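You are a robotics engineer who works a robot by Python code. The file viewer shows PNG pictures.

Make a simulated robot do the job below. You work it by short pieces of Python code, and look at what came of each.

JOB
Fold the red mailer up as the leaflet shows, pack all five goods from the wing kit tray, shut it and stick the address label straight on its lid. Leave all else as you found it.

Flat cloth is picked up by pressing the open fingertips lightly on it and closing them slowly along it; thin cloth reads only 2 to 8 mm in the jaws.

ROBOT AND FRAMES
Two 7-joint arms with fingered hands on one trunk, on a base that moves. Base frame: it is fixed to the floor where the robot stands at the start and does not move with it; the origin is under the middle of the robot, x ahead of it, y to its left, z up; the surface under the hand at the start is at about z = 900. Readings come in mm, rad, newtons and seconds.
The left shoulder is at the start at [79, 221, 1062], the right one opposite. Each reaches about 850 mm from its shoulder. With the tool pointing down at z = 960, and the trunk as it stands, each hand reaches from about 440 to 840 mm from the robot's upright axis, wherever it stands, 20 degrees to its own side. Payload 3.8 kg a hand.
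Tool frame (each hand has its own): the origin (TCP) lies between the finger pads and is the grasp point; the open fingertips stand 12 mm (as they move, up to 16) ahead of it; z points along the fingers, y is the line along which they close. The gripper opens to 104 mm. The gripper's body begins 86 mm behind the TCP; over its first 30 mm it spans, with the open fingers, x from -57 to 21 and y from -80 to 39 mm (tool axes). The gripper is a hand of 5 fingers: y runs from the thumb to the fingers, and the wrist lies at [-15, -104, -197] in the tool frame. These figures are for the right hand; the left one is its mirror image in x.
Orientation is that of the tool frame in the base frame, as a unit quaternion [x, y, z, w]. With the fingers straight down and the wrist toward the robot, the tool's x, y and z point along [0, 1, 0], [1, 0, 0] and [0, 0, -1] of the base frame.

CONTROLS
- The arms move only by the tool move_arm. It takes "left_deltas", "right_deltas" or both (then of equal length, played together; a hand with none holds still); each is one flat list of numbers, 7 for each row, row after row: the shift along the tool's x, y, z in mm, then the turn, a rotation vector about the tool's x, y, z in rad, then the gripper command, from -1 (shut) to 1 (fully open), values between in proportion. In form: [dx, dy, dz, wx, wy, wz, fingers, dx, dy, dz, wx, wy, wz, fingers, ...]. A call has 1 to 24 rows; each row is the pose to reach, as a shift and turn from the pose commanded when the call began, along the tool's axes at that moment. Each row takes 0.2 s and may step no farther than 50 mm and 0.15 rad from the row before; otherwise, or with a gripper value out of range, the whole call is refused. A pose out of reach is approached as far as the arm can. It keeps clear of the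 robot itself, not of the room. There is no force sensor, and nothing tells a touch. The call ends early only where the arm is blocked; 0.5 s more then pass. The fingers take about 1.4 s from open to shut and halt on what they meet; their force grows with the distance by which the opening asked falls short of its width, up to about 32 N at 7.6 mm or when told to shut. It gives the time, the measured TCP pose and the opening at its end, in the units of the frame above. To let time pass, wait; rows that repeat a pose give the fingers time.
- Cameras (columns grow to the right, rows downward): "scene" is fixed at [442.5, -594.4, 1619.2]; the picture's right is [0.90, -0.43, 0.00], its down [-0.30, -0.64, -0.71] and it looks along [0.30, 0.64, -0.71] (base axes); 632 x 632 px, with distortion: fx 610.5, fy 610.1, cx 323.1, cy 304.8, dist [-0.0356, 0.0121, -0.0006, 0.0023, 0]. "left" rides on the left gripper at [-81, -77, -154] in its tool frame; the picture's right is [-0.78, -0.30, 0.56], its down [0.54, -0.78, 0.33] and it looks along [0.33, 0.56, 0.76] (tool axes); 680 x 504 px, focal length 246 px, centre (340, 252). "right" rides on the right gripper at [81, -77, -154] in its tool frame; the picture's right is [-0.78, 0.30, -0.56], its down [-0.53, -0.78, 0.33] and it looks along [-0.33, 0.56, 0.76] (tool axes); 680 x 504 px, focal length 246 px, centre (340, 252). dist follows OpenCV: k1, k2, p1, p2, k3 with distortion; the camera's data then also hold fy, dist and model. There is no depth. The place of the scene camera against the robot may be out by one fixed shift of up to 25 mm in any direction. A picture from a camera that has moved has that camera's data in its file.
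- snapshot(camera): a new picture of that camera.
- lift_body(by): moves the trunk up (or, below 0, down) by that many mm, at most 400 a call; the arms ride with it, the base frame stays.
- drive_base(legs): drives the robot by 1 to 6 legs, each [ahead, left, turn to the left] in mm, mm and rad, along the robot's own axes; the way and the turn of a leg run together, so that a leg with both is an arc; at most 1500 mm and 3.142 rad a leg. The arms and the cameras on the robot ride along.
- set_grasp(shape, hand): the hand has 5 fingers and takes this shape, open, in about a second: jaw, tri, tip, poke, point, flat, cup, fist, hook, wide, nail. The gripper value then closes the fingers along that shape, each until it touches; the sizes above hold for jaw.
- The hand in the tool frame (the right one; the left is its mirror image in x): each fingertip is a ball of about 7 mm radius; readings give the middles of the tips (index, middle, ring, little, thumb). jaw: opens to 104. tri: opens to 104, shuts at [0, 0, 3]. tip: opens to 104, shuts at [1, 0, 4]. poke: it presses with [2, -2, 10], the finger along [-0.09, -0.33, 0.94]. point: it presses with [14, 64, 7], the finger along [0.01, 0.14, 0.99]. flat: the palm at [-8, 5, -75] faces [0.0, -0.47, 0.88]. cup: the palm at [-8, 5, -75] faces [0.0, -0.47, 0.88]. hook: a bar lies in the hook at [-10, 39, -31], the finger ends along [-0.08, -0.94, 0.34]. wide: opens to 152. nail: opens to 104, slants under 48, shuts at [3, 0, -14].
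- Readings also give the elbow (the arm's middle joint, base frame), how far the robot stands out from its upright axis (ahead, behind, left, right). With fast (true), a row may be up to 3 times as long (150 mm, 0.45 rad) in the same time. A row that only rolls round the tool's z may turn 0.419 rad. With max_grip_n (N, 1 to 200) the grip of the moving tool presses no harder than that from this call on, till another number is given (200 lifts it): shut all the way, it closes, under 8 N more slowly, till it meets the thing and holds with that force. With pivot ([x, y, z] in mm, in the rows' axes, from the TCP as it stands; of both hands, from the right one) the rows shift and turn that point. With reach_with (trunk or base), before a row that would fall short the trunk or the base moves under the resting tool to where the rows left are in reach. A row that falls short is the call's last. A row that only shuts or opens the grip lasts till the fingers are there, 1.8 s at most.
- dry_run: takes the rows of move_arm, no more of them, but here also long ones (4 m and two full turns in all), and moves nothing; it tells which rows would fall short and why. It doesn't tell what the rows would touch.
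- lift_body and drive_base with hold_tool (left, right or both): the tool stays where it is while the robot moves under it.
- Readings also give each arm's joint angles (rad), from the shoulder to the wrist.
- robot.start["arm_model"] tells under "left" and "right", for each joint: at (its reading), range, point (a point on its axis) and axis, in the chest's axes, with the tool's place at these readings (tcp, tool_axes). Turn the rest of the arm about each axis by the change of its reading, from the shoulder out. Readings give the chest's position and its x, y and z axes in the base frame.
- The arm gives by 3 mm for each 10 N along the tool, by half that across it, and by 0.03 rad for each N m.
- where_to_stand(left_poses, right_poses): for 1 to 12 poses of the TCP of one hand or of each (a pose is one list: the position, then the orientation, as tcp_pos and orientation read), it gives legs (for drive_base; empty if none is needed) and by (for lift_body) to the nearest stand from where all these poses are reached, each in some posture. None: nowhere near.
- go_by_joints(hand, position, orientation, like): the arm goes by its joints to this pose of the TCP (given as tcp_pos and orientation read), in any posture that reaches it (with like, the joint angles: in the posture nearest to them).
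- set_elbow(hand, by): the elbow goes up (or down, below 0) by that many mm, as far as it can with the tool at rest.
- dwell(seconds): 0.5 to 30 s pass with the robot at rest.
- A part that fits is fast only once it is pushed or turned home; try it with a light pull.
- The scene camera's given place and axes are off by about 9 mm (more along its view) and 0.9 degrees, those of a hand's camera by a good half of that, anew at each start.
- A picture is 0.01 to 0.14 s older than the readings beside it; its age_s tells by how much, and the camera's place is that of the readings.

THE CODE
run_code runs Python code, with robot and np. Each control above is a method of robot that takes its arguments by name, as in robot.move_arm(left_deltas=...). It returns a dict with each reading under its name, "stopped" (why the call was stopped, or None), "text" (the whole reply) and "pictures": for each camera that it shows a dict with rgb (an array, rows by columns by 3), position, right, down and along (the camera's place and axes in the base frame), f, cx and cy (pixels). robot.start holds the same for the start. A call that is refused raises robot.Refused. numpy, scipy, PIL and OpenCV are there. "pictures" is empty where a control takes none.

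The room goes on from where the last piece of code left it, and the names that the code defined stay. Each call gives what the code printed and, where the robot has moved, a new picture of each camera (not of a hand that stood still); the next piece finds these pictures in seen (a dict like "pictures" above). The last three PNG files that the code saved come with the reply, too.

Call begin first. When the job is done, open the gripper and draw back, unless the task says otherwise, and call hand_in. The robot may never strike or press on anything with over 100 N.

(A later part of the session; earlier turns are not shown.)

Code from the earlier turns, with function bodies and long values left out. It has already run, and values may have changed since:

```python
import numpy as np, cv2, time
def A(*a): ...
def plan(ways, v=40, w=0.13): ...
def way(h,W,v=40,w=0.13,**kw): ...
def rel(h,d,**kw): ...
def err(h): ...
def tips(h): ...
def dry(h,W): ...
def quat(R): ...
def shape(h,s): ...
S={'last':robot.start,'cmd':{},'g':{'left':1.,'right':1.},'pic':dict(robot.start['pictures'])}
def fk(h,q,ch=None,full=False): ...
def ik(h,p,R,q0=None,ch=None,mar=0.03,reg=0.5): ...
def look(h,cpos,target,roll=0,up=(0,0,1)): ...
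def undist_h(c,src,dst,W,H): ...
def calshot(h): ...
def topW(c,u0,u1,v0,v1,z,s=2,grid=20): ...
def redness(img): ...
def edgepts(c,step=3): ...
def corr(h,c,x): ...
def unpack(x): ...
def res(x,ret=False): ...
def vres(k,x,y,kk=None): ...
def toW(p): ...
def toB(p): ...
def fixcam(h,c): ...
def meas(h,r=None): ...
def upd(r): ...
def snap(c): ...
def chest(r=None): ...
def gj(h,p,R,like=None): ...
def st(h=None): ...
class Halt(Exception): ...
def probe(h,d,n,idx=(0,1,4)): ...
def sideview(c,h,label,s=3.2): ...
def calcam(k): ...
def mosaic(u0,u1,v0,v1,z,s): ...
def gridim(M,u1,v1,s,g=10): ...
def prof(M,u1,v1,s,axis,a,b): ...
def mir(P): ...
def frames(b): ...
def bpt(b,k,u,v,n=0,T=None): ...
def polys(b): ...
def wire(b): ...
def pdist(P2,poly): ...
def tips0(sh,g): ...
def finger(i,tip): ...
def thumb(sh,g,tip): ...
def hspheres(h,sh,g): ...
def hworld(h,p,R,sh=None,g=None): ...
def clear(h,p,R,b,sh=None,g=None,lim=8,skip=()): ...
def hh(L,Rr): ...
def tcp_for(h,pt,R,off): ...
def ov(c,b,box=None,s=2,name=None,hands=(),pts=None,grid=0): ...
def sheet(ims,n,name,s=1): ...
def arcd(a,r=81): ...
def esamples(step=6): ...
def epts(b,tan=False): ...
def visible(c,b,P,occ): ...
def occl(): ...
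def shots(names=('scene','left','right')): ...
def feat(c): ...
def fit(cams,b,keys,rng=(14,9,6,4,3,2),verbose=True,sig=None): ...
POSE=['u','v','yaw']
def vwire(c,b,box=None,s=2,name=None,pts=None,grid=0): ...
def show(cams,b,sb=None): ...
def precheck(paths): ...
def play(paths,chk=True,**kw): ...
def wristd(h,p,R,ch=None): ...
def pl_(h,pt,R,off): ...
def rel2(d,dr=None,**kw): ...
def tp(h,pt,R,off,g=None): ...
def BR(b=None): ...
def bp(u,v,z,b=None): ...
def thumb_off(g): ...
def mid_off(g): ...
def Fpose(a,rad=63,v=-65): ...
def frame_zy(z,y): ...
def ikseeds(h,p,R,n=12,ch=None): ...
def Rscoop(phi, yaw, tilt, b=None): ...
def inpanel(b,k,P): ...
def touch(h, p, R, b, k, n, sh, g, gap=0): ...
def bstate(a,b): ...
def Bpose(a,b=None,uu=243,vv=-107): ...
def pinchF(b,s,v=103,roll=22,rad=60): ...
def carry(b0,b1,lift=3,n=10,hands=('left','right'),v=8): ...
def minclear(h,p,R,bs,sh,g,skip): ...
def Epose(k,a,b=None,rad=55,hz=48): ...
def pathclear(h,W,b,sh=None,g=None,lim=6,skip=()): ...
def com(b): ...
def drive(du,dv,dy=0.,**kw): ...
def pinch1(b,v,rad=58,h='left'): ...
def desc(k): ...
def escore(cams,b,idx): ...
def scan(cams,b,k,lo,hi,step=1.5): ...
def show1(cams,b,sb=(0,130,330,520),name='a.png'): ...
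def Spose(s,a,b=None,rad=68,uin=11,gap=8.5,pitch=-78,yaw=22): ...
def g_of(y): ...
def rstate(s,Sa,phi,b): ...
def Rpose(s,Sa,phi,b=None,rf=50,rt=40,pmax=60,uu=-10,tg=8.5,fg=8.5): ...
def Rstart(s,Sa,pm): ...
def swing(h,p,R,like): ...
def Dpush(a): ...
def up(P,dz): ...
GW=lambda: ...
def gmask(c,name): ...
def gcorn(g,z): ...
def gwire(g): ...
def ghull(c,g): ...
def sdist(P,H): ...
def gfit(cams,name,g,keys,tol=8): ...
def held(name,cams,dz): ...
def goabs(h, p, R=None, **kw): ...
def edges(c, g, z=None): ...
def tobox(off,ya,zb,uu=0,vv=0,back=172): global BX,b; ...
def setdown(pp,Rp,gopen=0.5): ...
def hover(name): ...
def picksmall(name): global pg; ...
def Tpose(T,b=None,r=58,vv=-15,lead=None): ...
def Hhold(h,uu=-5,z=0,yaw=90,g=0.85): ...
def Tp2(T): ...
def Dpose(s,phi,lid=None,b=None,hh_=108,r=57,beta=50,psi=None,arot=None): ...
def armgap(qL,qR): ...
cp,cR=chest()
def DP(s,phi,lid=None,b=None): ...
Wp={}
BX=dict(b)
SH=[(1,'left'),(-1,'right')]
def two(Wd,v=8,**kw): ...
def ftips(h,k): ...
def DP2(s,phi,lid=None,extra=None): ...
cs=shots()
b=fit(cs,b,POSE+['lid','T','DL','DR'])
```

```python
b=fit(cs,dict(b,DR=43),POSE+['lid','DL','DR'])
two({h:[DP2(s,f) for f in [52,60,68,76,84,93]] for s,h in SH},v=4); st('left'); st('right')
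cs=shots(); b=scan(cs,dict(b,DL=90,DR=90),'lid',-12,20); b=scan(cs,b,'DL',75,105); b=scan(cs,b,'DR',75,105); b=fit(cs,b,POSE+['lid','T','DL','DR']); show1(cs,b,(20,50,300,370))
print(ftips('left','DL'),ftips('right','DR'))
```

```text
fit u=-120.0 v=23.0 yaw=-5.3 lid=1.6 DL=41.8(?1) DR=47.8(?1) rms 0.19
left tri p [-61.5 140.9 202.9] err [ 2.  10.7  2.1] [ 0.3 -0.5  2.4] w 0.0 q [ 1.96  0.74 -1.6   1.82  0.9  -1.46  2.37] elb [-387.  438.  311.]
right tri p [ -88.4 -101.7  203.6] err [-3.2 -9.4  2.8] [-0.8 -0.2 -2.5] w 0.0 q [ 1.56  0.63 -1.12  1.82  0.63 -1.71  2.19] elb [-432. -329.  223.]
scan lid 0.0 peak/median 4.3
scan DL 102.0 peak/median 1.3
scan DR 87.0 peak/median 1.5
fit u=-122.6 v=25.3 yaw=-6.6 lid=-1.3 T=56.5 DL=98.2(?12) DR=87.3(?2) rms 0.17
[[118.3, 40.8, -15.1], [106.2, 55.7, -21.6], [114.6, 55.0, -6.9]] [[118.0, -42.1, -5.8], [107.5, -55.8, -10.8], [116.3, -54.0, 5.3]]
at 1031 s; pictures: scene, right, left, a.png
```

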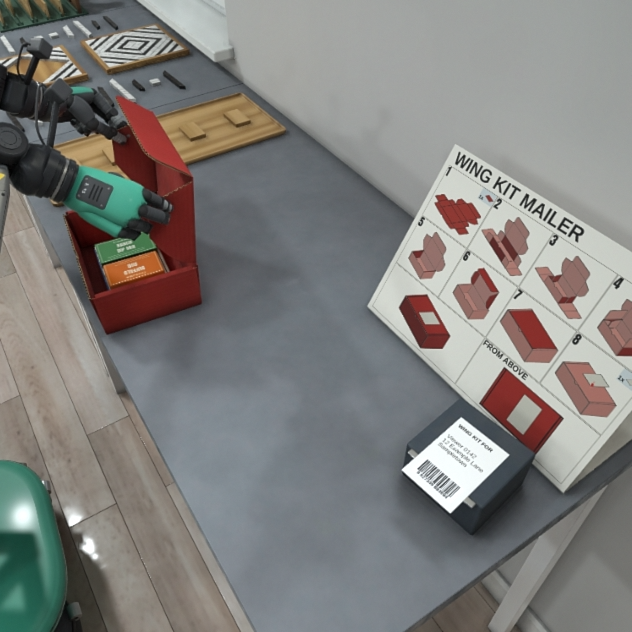

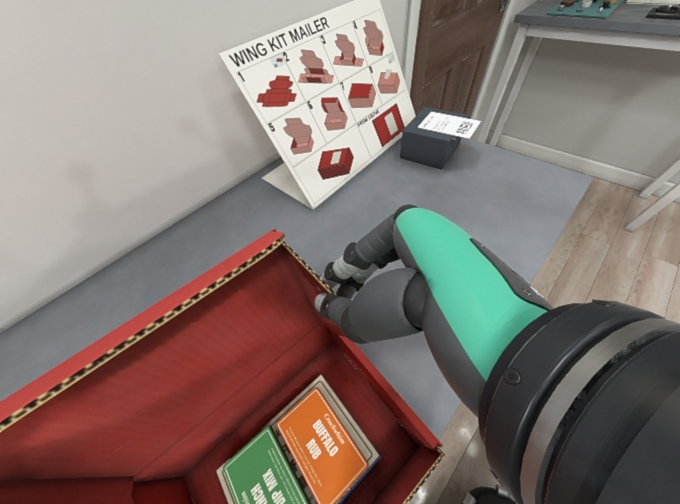

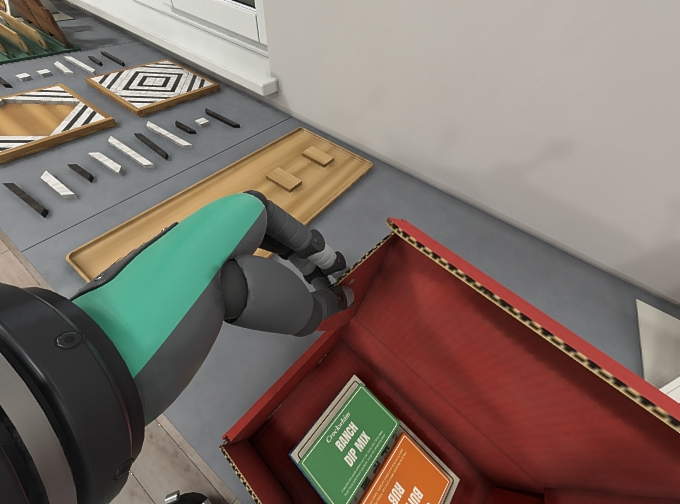

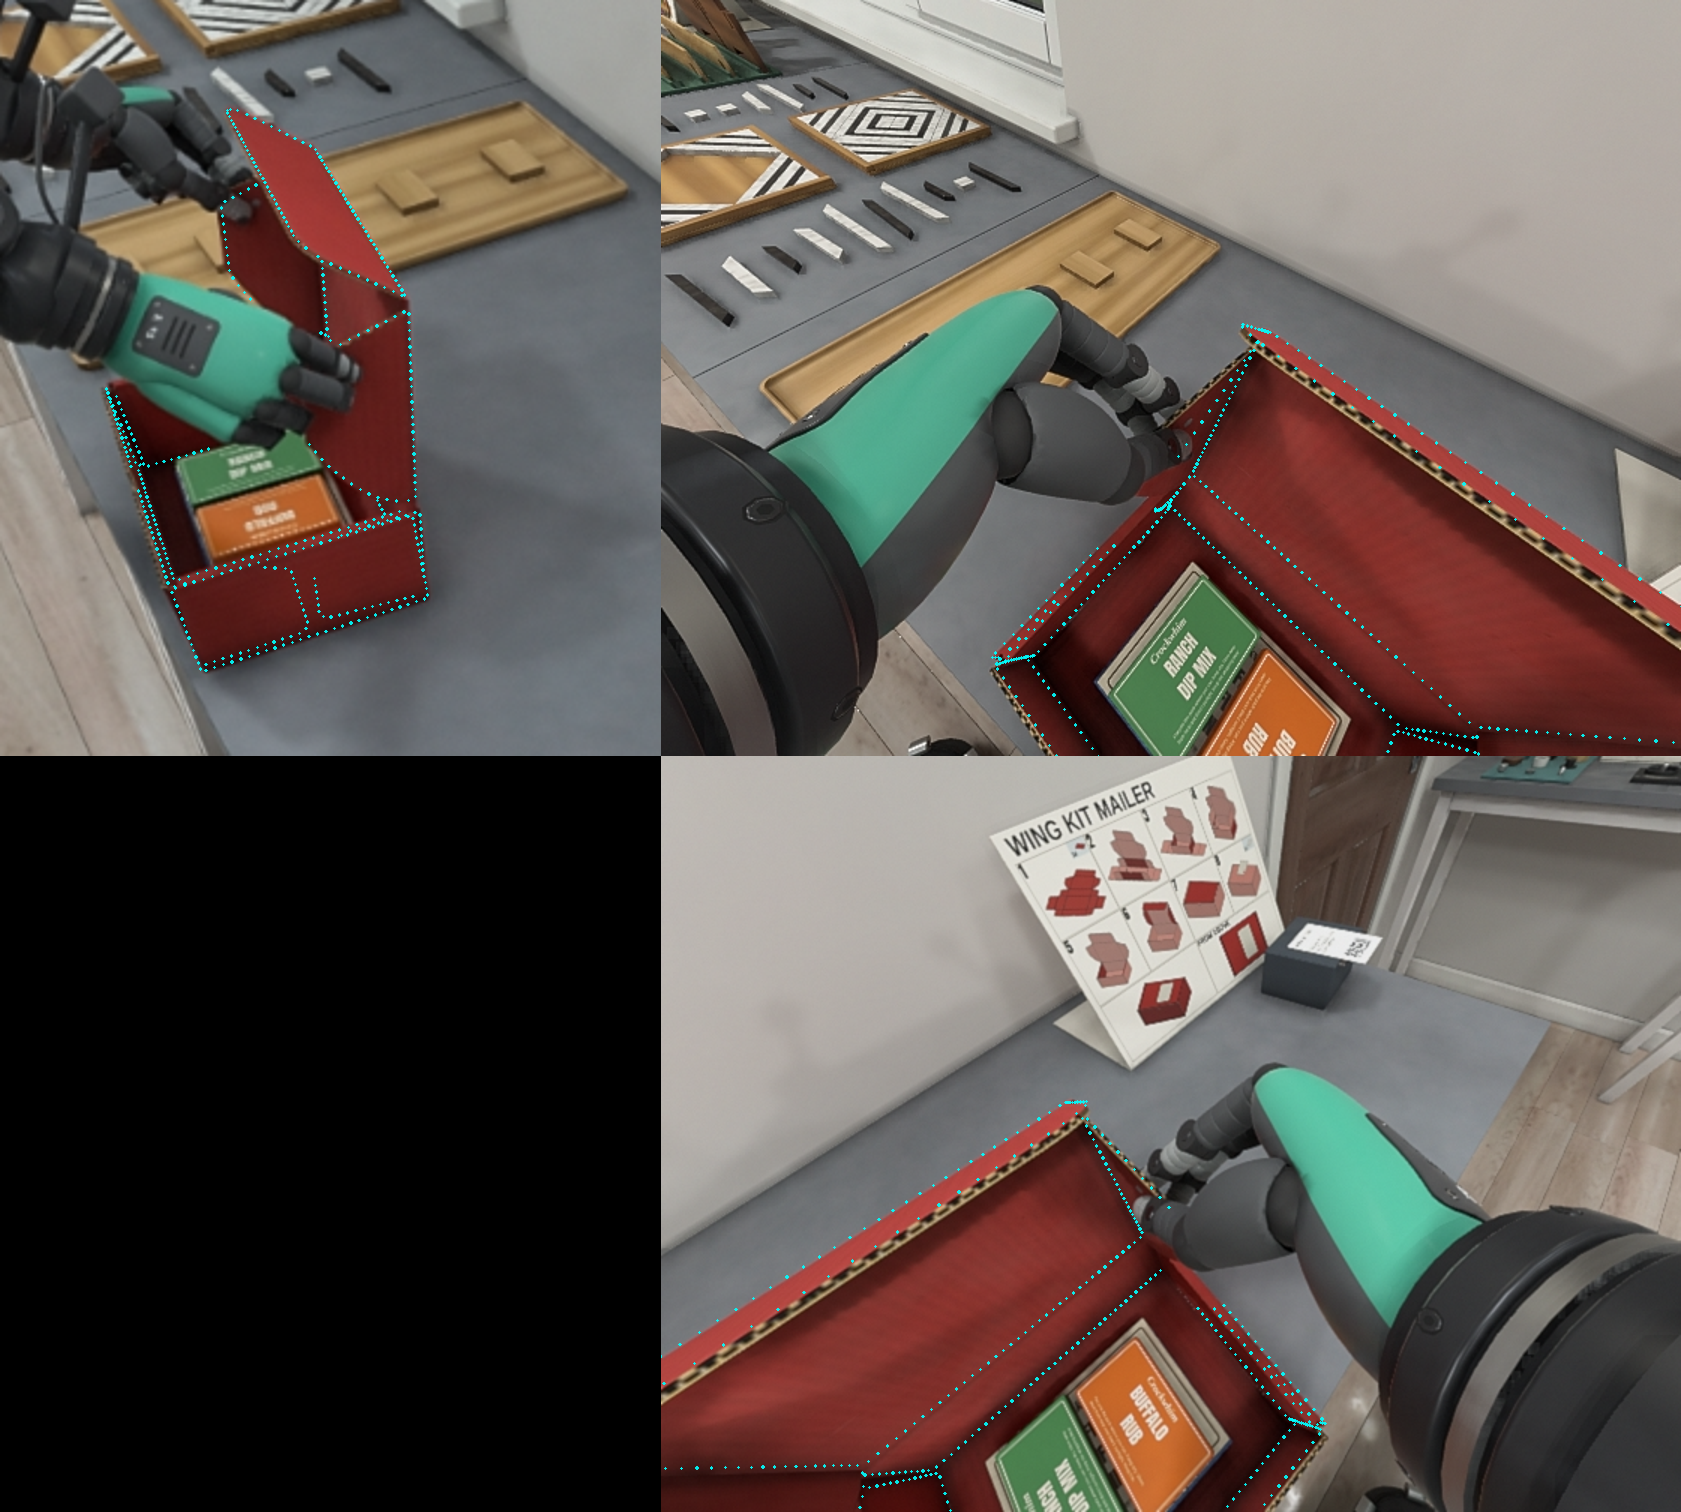

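```python
def dang(s,h,bb):
    t=tips(h); m=(t[4]+(t[0]+t[1])/2)/2; T_=frames(bb)['lid']; q=(m-T_[1])@T_[0]
    return round(float(np.degrees(np.arctan2(q[2],s*q[1]-114.2))),1),round(float(q[0]-162.3),1),round(float(np.hypot(q[2],s*q[1]-114.2)),1)
print([dang(s,h,b) for s,h in SH])
two({h:[(S['cmd'][h][0]-BR(b)@A(0,s*8,0),S['cmd'][h][1])] for s,h in SH},v=3); st('left'); st('right')
cs=shots(); b.update(DL=dang(1,'left',b)[0],DR=dang(-1,'right',b)[0]); b=fit(cs,b,POSE+['lid','T']); print([dang(s,h,b) for s,h in SH])
b.update(DL=dang(1,'left',b)[0],DR=dang(-1,'right',b)[0]); b2=fit(cs,b,POSE+['lid','T','DL','DR'],rng=(4,3,2)); show1(cs,b,(20,50,300,370))
```

```text
[(84.4, 113.4, 53.1), (85.7, 114.5, 51.5)]
left tri p [-63.1 132.5 204.7] err [ 1.4 10.3  3.9] [ 1.1 -0.9  2.7] w 0.0 q [ 1.96  0.71 -1.6   1.81  0.89 -1.48  2.38] elb [-382.  431.  309.]
right tri p [-87.2 -95.6 204. ] err [ -3.  -11.2   3.2] [-0.9 -0.3 -3.1] w 0.0 q [ 1.57  0.61 -1.12  1.81  0.61 -1.72  2.2 ] elb [-428. -323.  225.]
fit u=-121.1 v=26.5 yaw=-6.9 lid=-1.9 T=56.5 rms 0.17
[(93.8, 114.9, 55.0), (91.0, 114.8, 53.1)]
fit u=-120.9 v=26.5 yaw=-6.9 lid=-1.8 T=56.4 DL=93.0(?1) DR=91.1(?2) rms 0.16
at 1032 s; pictures: scene, right, left, a.png
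```

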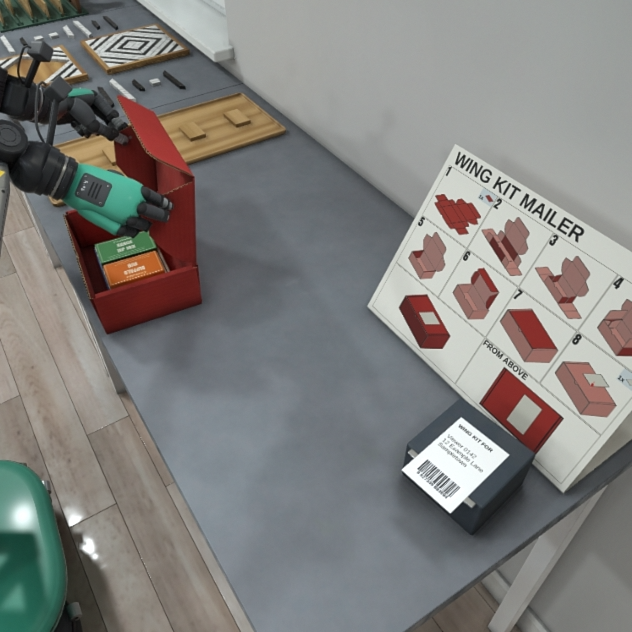

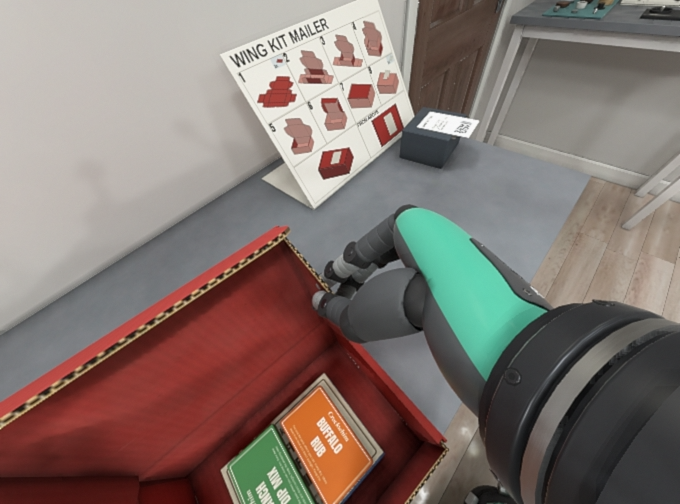

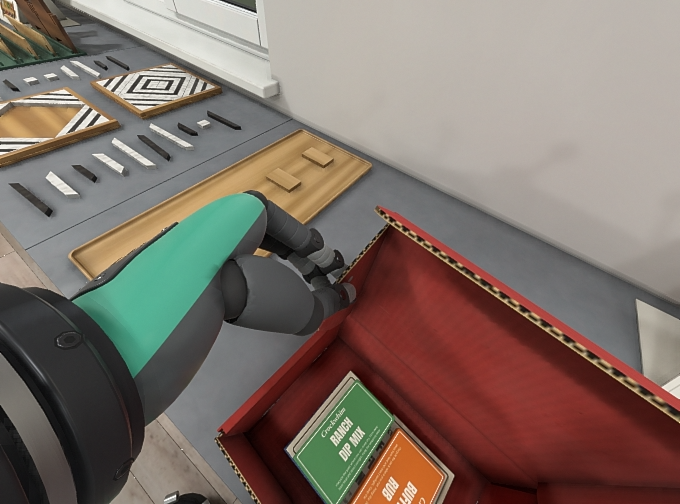

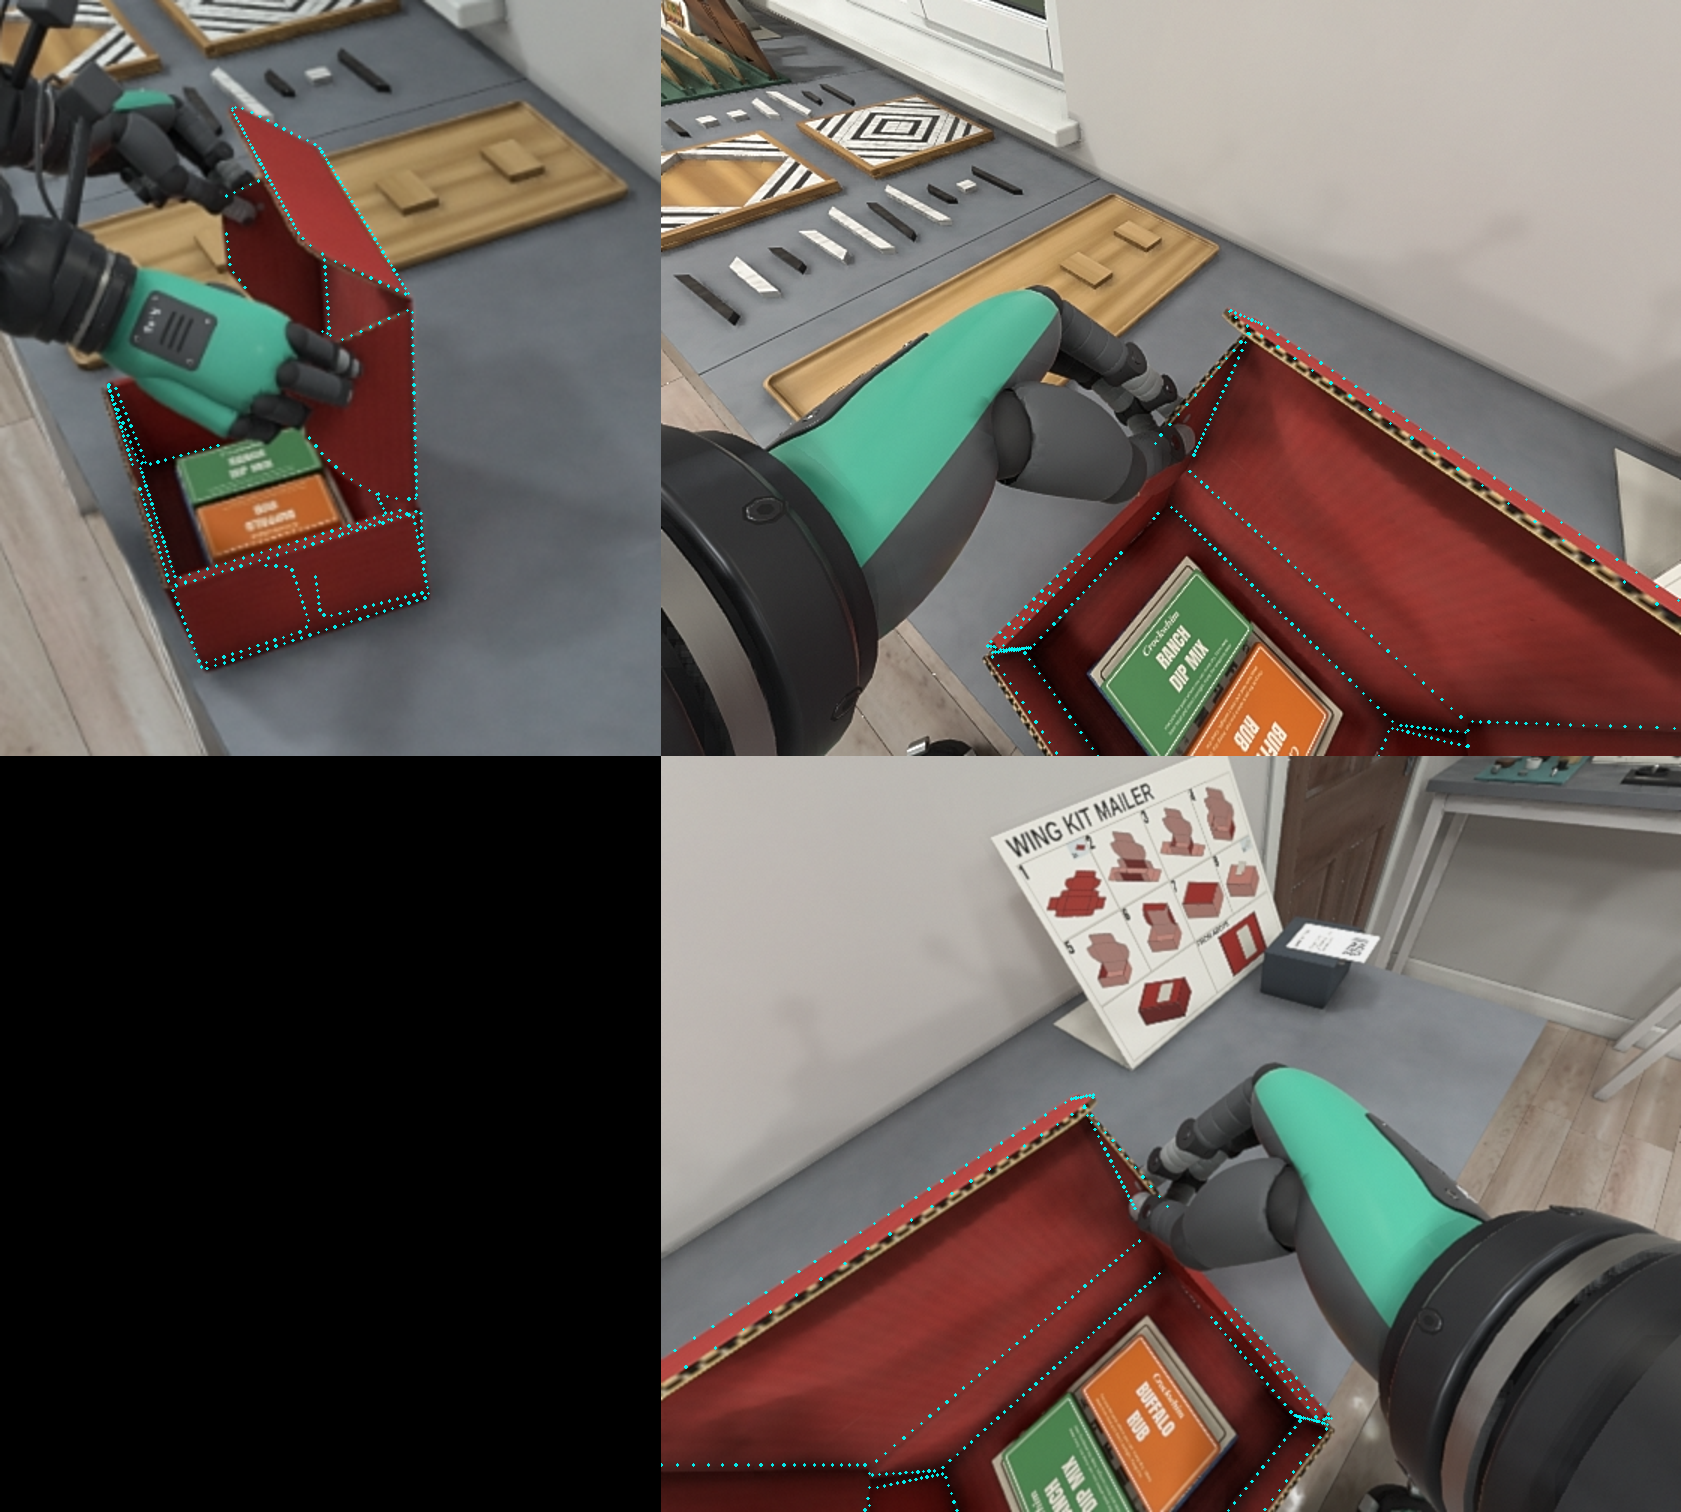

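```python
rel('right',BR(b)@A(0,1.5,0),v=3)
BT=dict(b); C0={h:(S['cmd'][h][0].copy(),S['cmd'][h][1].copy()) for s,h in SH}
PIN={h:(tips(h)[4]+(tips(h)[0]+tips(h)[1])/2)/2 for s,h in SH}
def tilt(h,lid,fr=0.72):
    o=bpt(BT,'lid',162.3,0); ax=BR(BT)@A(0,-1,0); d=lid-BT['lid']
    Q=cv2.Rodrigues(ax*np.radians(d))[0]; Qh=cv2.Rodrigues(ax*np.radians(d*fr))[0]
    p,R=C0[h]; pin=PIN[h]; return o+Q@(pin-o)+Qh@(p-pin),Qh@R
for lid in [10,28,54]:
    print(lid,[(tilt(h,lid)[0].round(0),clear(h,tilt(h,lid)[0]+BR(b)@A(0,s*10,0),tilt(h,lid)[1],dict(b,lid=lid),'tri',-1,lim=14,skip=('DL','DR'))) for s,h in SH])
two({h:[tilt(h,l) for l in [3,8,13,18,23,28]] for s,h in SH},v=5); st('left'); st('right')
cs=shots(); b=scan(cs,b,'lid',5,40); b=fit(cs,b,POSE+['lid','T','B']); print([dang(s,h,b) for s,h in SH]); show1(cs,b,(20,50,300,370))
```

```text
10 [(array([-88., 125., 189.]), {}), (array([-107.,  -80.,  190.]), {})]
28 [(array([-118.,  129.,  164.]), {}), (array([-138.,  -76.,  166.]), {})]
54 [(array([-143.,  132.,  113.]), {'F': ('rng3', 11.7), 'eFL': ('rng2', 11.3), 'SL': ('rng2', 7.0), 'PL': ('rng2', 7.0), 'IL': ('rng2', 11.6)}), (array([-165.,  -73.,  116.]), {'SR': ('rng2', 13.0), 'PR': ('rng2', 13.0)})]
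left tri p [-117.8  138.1  172.6] err [-0.2  9.5  9.1] [ 0.  -1.5  3. ] w 0.0 q [ 1.83  0.85 -1.74  2.22  0.29 -1.55  2.79] elb [-402.  468.  270.]
right tri p [-141.6  -87.8  172.7] err [ -3.8 -11.3   6.9] [-0.1 -1.5 -3.2] w 0.0 q [ 1.39  0.78 -1.3   2.21  0.1  -1.69  2.52] elb [-465. -359.  184.]
scan lid 26.0 peak/median 6.2
fit u=-122.3 v=27.3 yaw=-6.1 lid=21.9 T=57.1 B=87.3 rms 0.20
[(95.6, 114.8, 53.3), (92.0, 115.0, 52.6)]
at 1037 s; pictures: scene, right, left, a.png
```

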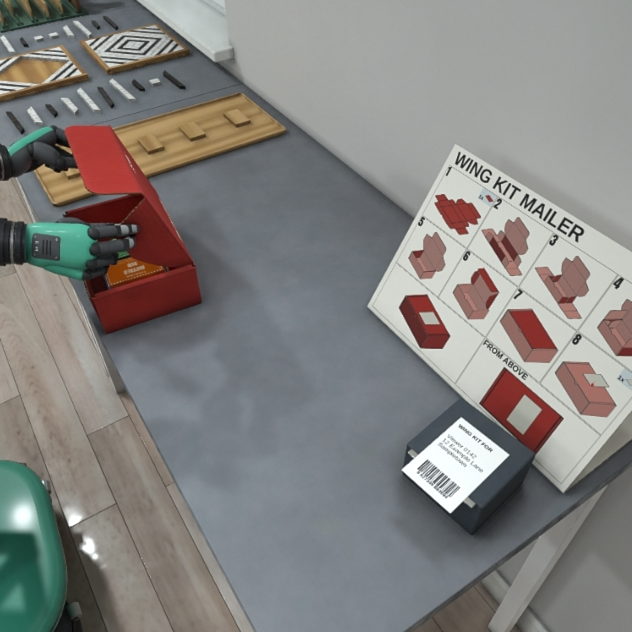

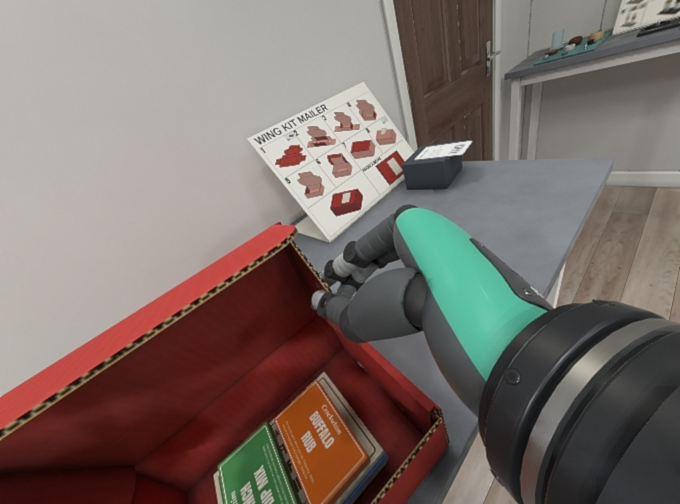

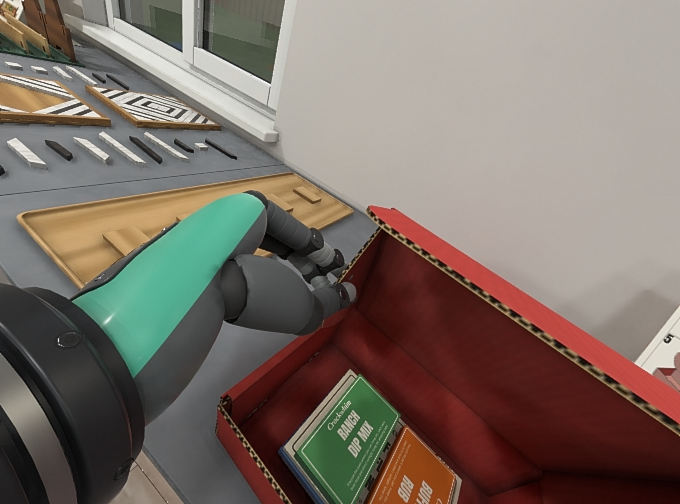

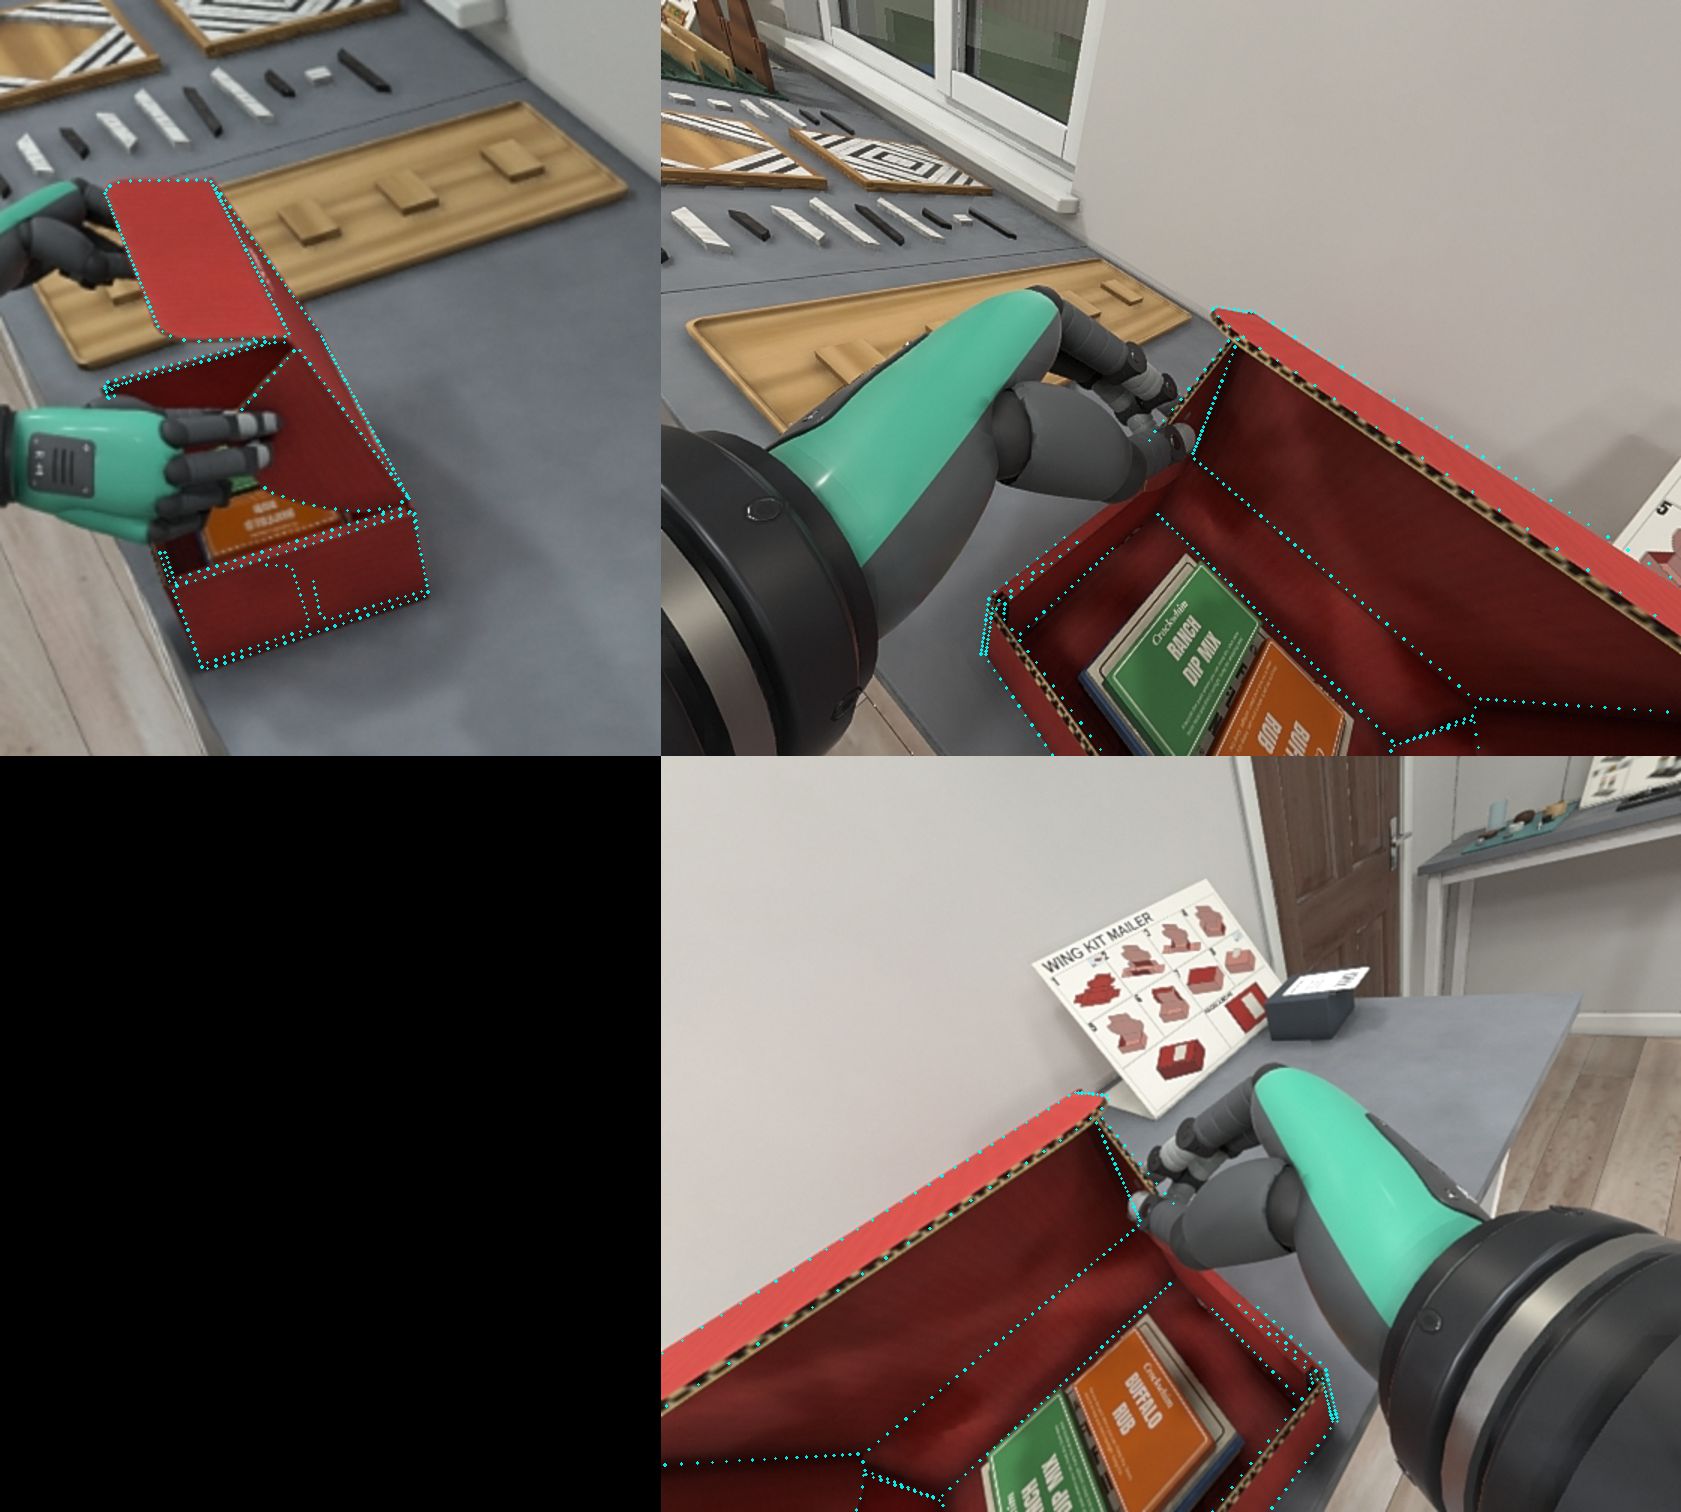

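```python
def frr(l): return np.interp(l,[28,60],[0.72,0.6])
for lid in [44,60]:
    print(lid,[(clear(h,tilt(h,lid,frr(lid))[0]+BR(b)@A(0,s*10,7),tilt(h,lid,frr(lid))[1],dict(b,lid=lid-6),'tri',-1,lim=20,skip=('DL','DR'))) for s,h in SH])
two({h:[tilt(h,l,frr(l)) for l in [33,38,44]] for s,h in SH},v=4); st('left'); st('right')
cs=shots(); b=scan(cs,b,'lid',20,55); b=fit(cs,b,POSE+['lid','T','B']); print([dang(s,h,b) for s,h in SH]); show1(cs,b,(20,50,300,370))
```

```text
44 [{}, {}]
60 [{'F': ('rng3', 9.5), 'eFL': ('rng2', 8.7), 'SL': ('rng2', 4.1), 'PL': ('rng2', 4.1), 'IL': ('mid3', 7.9)}, {'F': ('rng3', 15.1), 'eFR': ('rng2', 14.3), 'SR': ('rng2', 9.8), 'PR': ('rng2', 9.8), 'IR': ('mid3', 12.2)}]
left tri p [-138.   140.5  143.6] err [-1.5  9.6  9.9] [-0.4 -2.1  2.9] w 0.0 q [ 1.5   0.88 -1.63  2.28 -0.13 -1.62  2.81] elb [-407.  473.  204.]
right tri p [-162.8  -84.2  145.5] err [ -5.3 -10.1   8.6] [ 0.2 -2.1 -3.3] w 0.0 q [ 1.29  0.8  -1.42  2.27 -0.22 -1.69  2.65] elb [-479. -361.  160.]
scan lid 36.5 peak/median 8.6
fit u=-122.4 v=27.1 yaw=-6.1 lid=37.4 T=55.8 B=87.2 rms 0.19
[(95.3, 113.3, 54.3), (93.0, 115.2, 53.5)]
at 1039 s; pictures: scene, right, left, a.png
```

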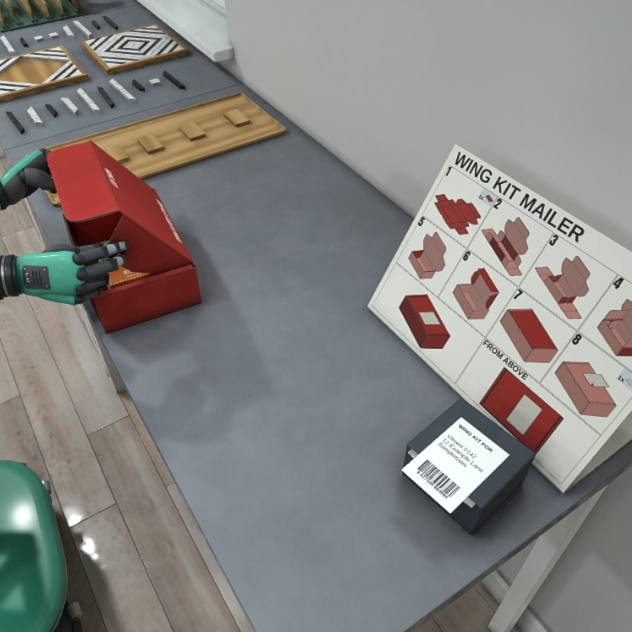

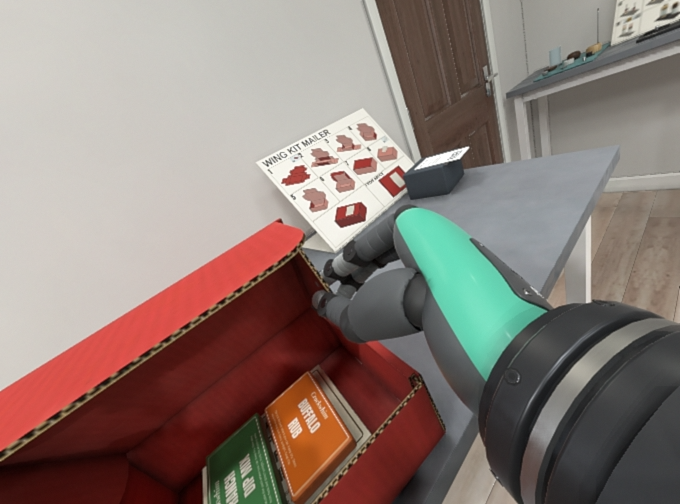

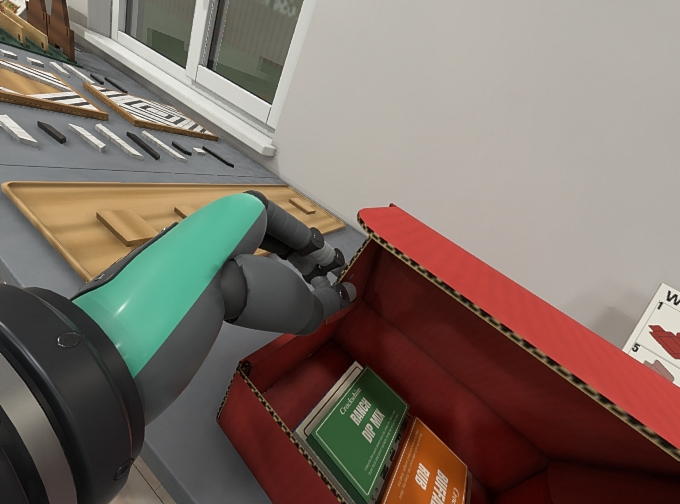

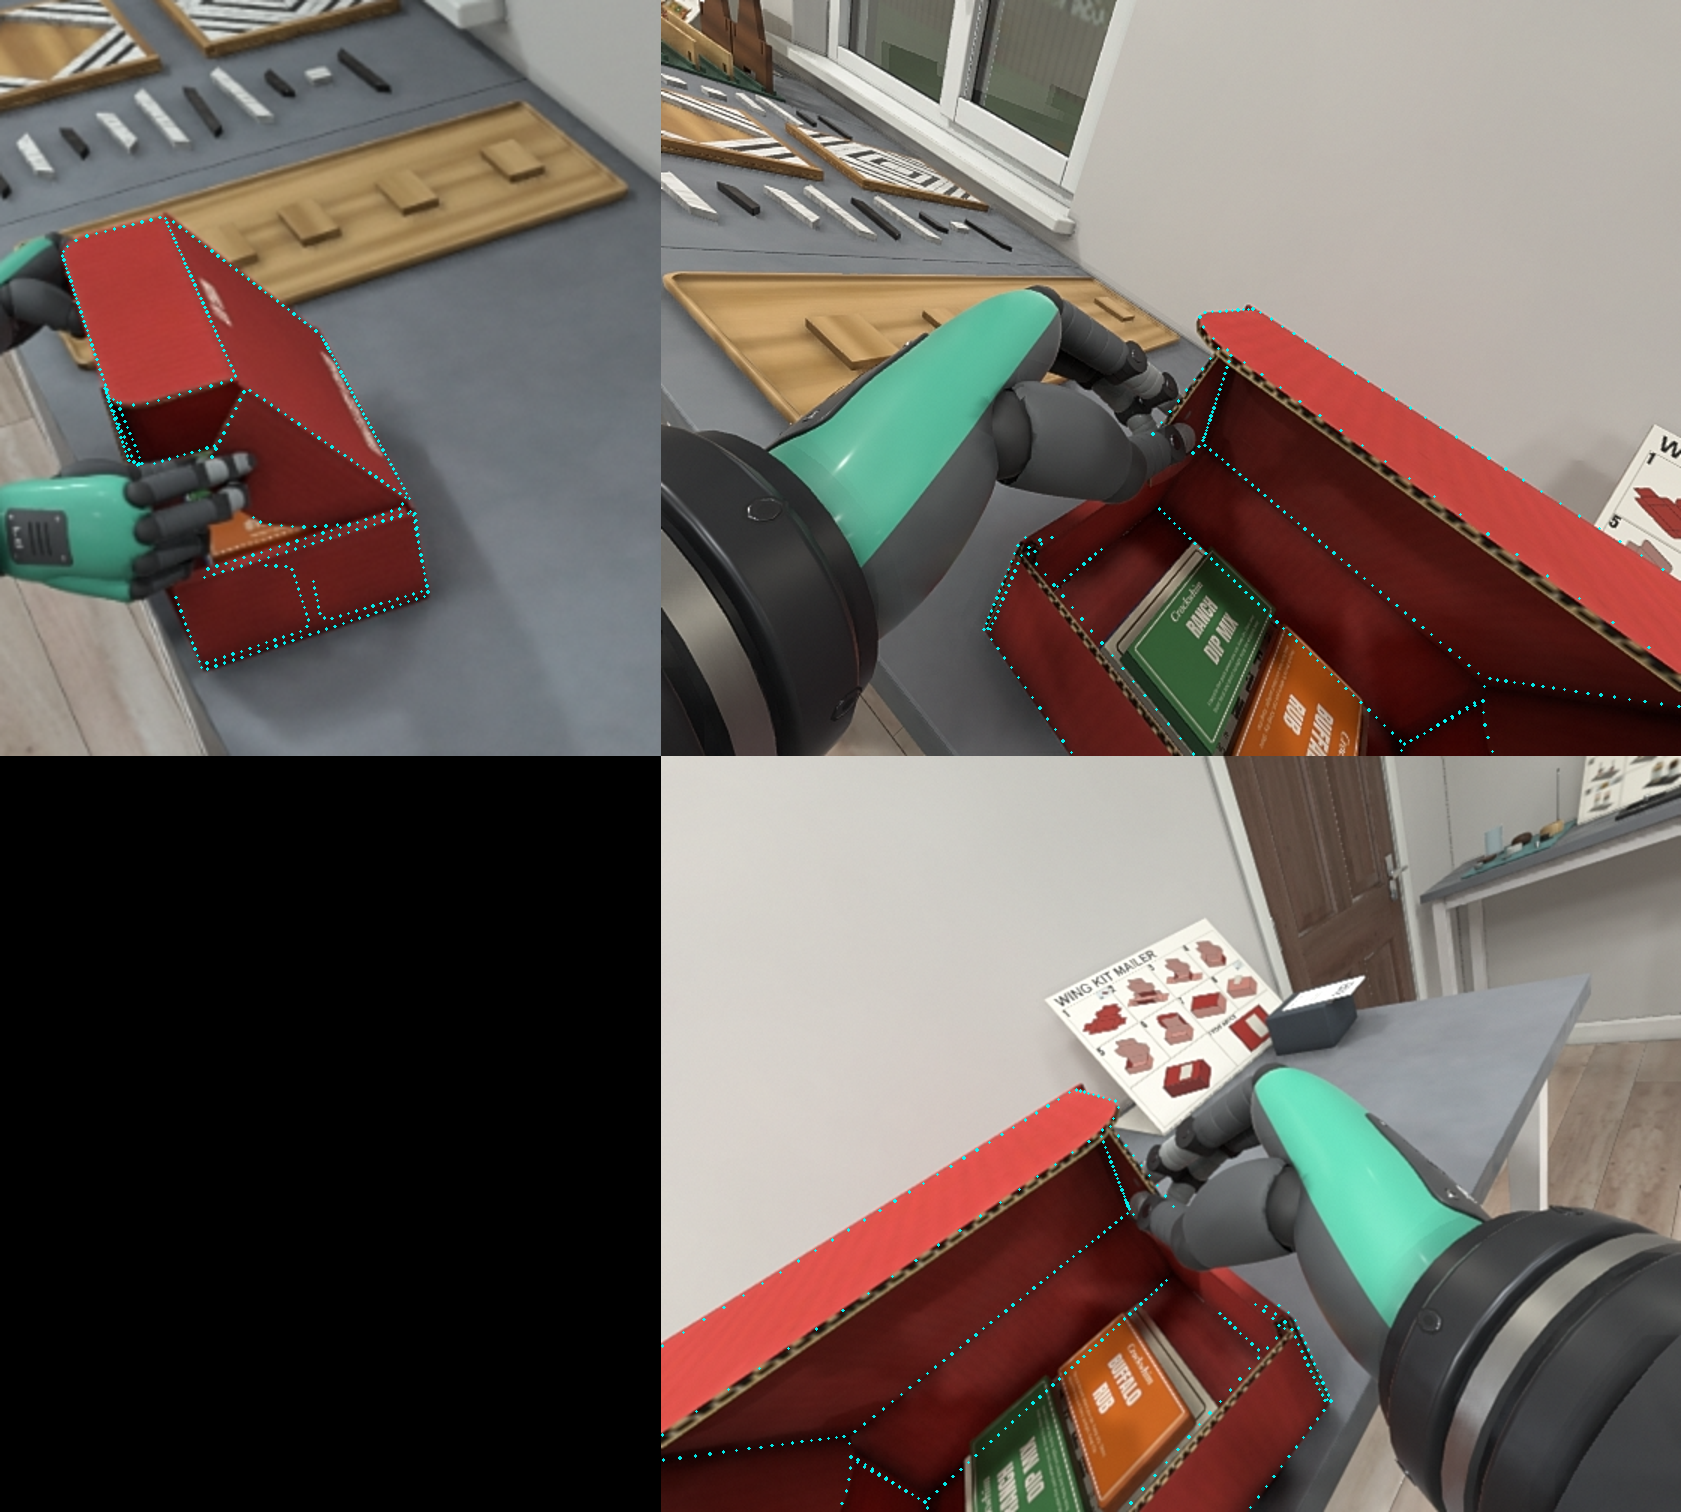

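```python
def act(h,p,R):
    pm,Rm=meas(h); pc,Rc=S['cmd'][h]; return p+(pm-pc),(Rm@Rc.T)@R
for lid in [60,65]:
  for fr in [0.45,0.52,0.6]:
    print(lid,fr,[sorted(clear(h,*act(h,*tilt(h,lid,fr)),dict(b,lid=lid-6.5),'tri',-1,lim=25,skip=('DL','DR','PL','PR','eFL','eFR')).items(),key=lambda x:x[1][1])[:3] for s,h in SH])
```

```text
60 0.45 [[('SL', ('lit2', 9.7)), ('IL', ('mid3', 10.4)), ('F', ('rng2', 12.0))], [('SR', ('mid3', 13.1)), ('IR', ('mid3', 13.1)), ('F', ('rng2', 16.3))]]
60 0.52 [[('SL', ('rng2', 6.8)), ('F', ('rng2', 9.7)), ('IL', ('mid3', 10.6))], [('SR', ('rng2', 11.3)), ('IR', ('mid3', 13.5)), ('F', ('rng2', 14.1))]]
60 0.6 [[('SL', ('rng2', 3.7)), ('F', ('rng2', 7.8)), ('IL', ('rng2', 8.3))], [('SR', ('rng2', 8.7)), ('F', ('rng2', 12.2)), ('IR', ('rng2', 13.6))]]
65 0.45 [[('SL', ('rng2', -1.0)), ('IL', ('mid3', -0.5)), ('F', ('rng2', 3.1))], [('SR', ('mid3', 2.6)), ('IR', ('mid3', 2.7)), ('F', ('rng2', 7.7))]]
65 0.52 [[('SL', ('rng2', -2.3)), ('IL', ('mid3', -0.3)), ('F', ('rng2', 2.8))], [('SR', ('rng2', 2.6)), ('IR', ('mid3', 3.1)), ('F', ('rng2', 6.8))]]
65 0.6 [[('SL', ('rng2', -2.3)), ('IL', ('mid3', 0.2)), ('F', ('th2', 1.5))], [('SR', ('rng2', 1.9)), ('F', ('th2', 3.7)), ('IR', ('mid3', 3.7))]]
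at 1039 s; pictures: none, as the robot has not moved
```

```python
two({h:[tilt(h,l,f) for l,f in [(50,0.6),(56,0.54),(61,0.49)]] for s,h in SH},v=4); st('left'); st('right')
cs=shots(); b=scan(cs,b,'lid',40,65); b=fit(cs,b,POSE+['lid','T','B']); print([dang(s,h,b) for s,h in SH]); 
two({h:[(S['cmd'][h][0]+BR(b)@A(0,s*9,0),S['cmd'][h][1]),(S['cmd'][h][0]+BR(b)@A(0,s*12,8),S['cmd'][h][1])] for s,h in SH},v=3); st('left'); st('right')
cs=shots(); b=fit(cs,b,POSE+['lid','T','B']); print([dang(s,h,b) for s,h in SH]); 
two({h:[S['cmd'][h]+(-0.45,)] for s,h in SH}); upd(robot.dwell(seconds=1)); st('left'); st('right')
cs=shots(); b=scan(cs,dict(b,DL=88,DR=88),'lid',10,65); b=fit(cs,b,POSE+['lid','T','B']); show1(cs,b,(20,50,300,370))
```

```text
left tri p [-149.7  139.6  105.5] err [-1.9  7.3  7.7] [-0.8 -2.   2.8] w 0.0 q [ 1.31  0.88 -1.58  2.27 -0.29 -1.61  2.81] elb [-424.  477.  165.]
right tri p [-175.5  -79.8  109.7] err [-5.9 -7.2  8.3] [ 0.3 -2.2 -3. ] w 0.0 q [ 1.23  0.8  -1.5   2.26 -0.33 -1.7   2.72] elb [-485. -358.  145.]
scan lid 53.5 peak/median 4.1
fit u=-121.9 v=27.9 yaw=-6.4 lid=56.1 T=54.3 B=85.5 rms 0.18
[(98.0, 112.3, 57.8), (94.5, 115.6, 54.7)]
left tri p [-146.4  146.7  111.2] err [0.  2.6 5.4] [-0.1 -1.   1.5] w 0.0 q [ 1.31  0.93 -1.56  2.3  -0.26 -1.56  2.78] elb [-429.  486.  174.]
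right tri p [-174.7  -88.2  113.7] err [-3.6 -3.6  4.3] [-0.1 -1.  -1.9] w 0.0 q [ 1.23  0.84 -1.48  2.29 -0.3  -1.66  2.69] elb [-493. -372.  153.]
fit u=-122.6 v=27.8 yaw=-6.2 lid=53.7 T=56.5 B=85.5 rms 0.21
[(90.7, 111.1, 55.7), (86.7, 114.4, 55.6)]
left tri p [-146.5  143.8  106.9] err [-0.1 -0.3  1.1] [-0.2  0.1  0.1] w 27.3 q [ 1.31  0.94 -1.56  2.3  -0.24 -1.53  2.78] elb [-433.  489.  173.]
right tri p [-172.5  -83.8  109.8] err [-1.5  0.7  0.4] [ 0.1 -0.1  0.2] w 29.8 q [ 1.23  0.86 -1.48  2.3  -0.27 -1.62  2.69] elb [-500. -374.  154.]
scan lid 41.5 peak/median 6.7
fit u=-121.9 v=27.6 yaw=-6.4 lid=41.6 T=56.2 B=85.4 rms 0.15
at 1047 s; pictures: scene, right, left, a.png
```

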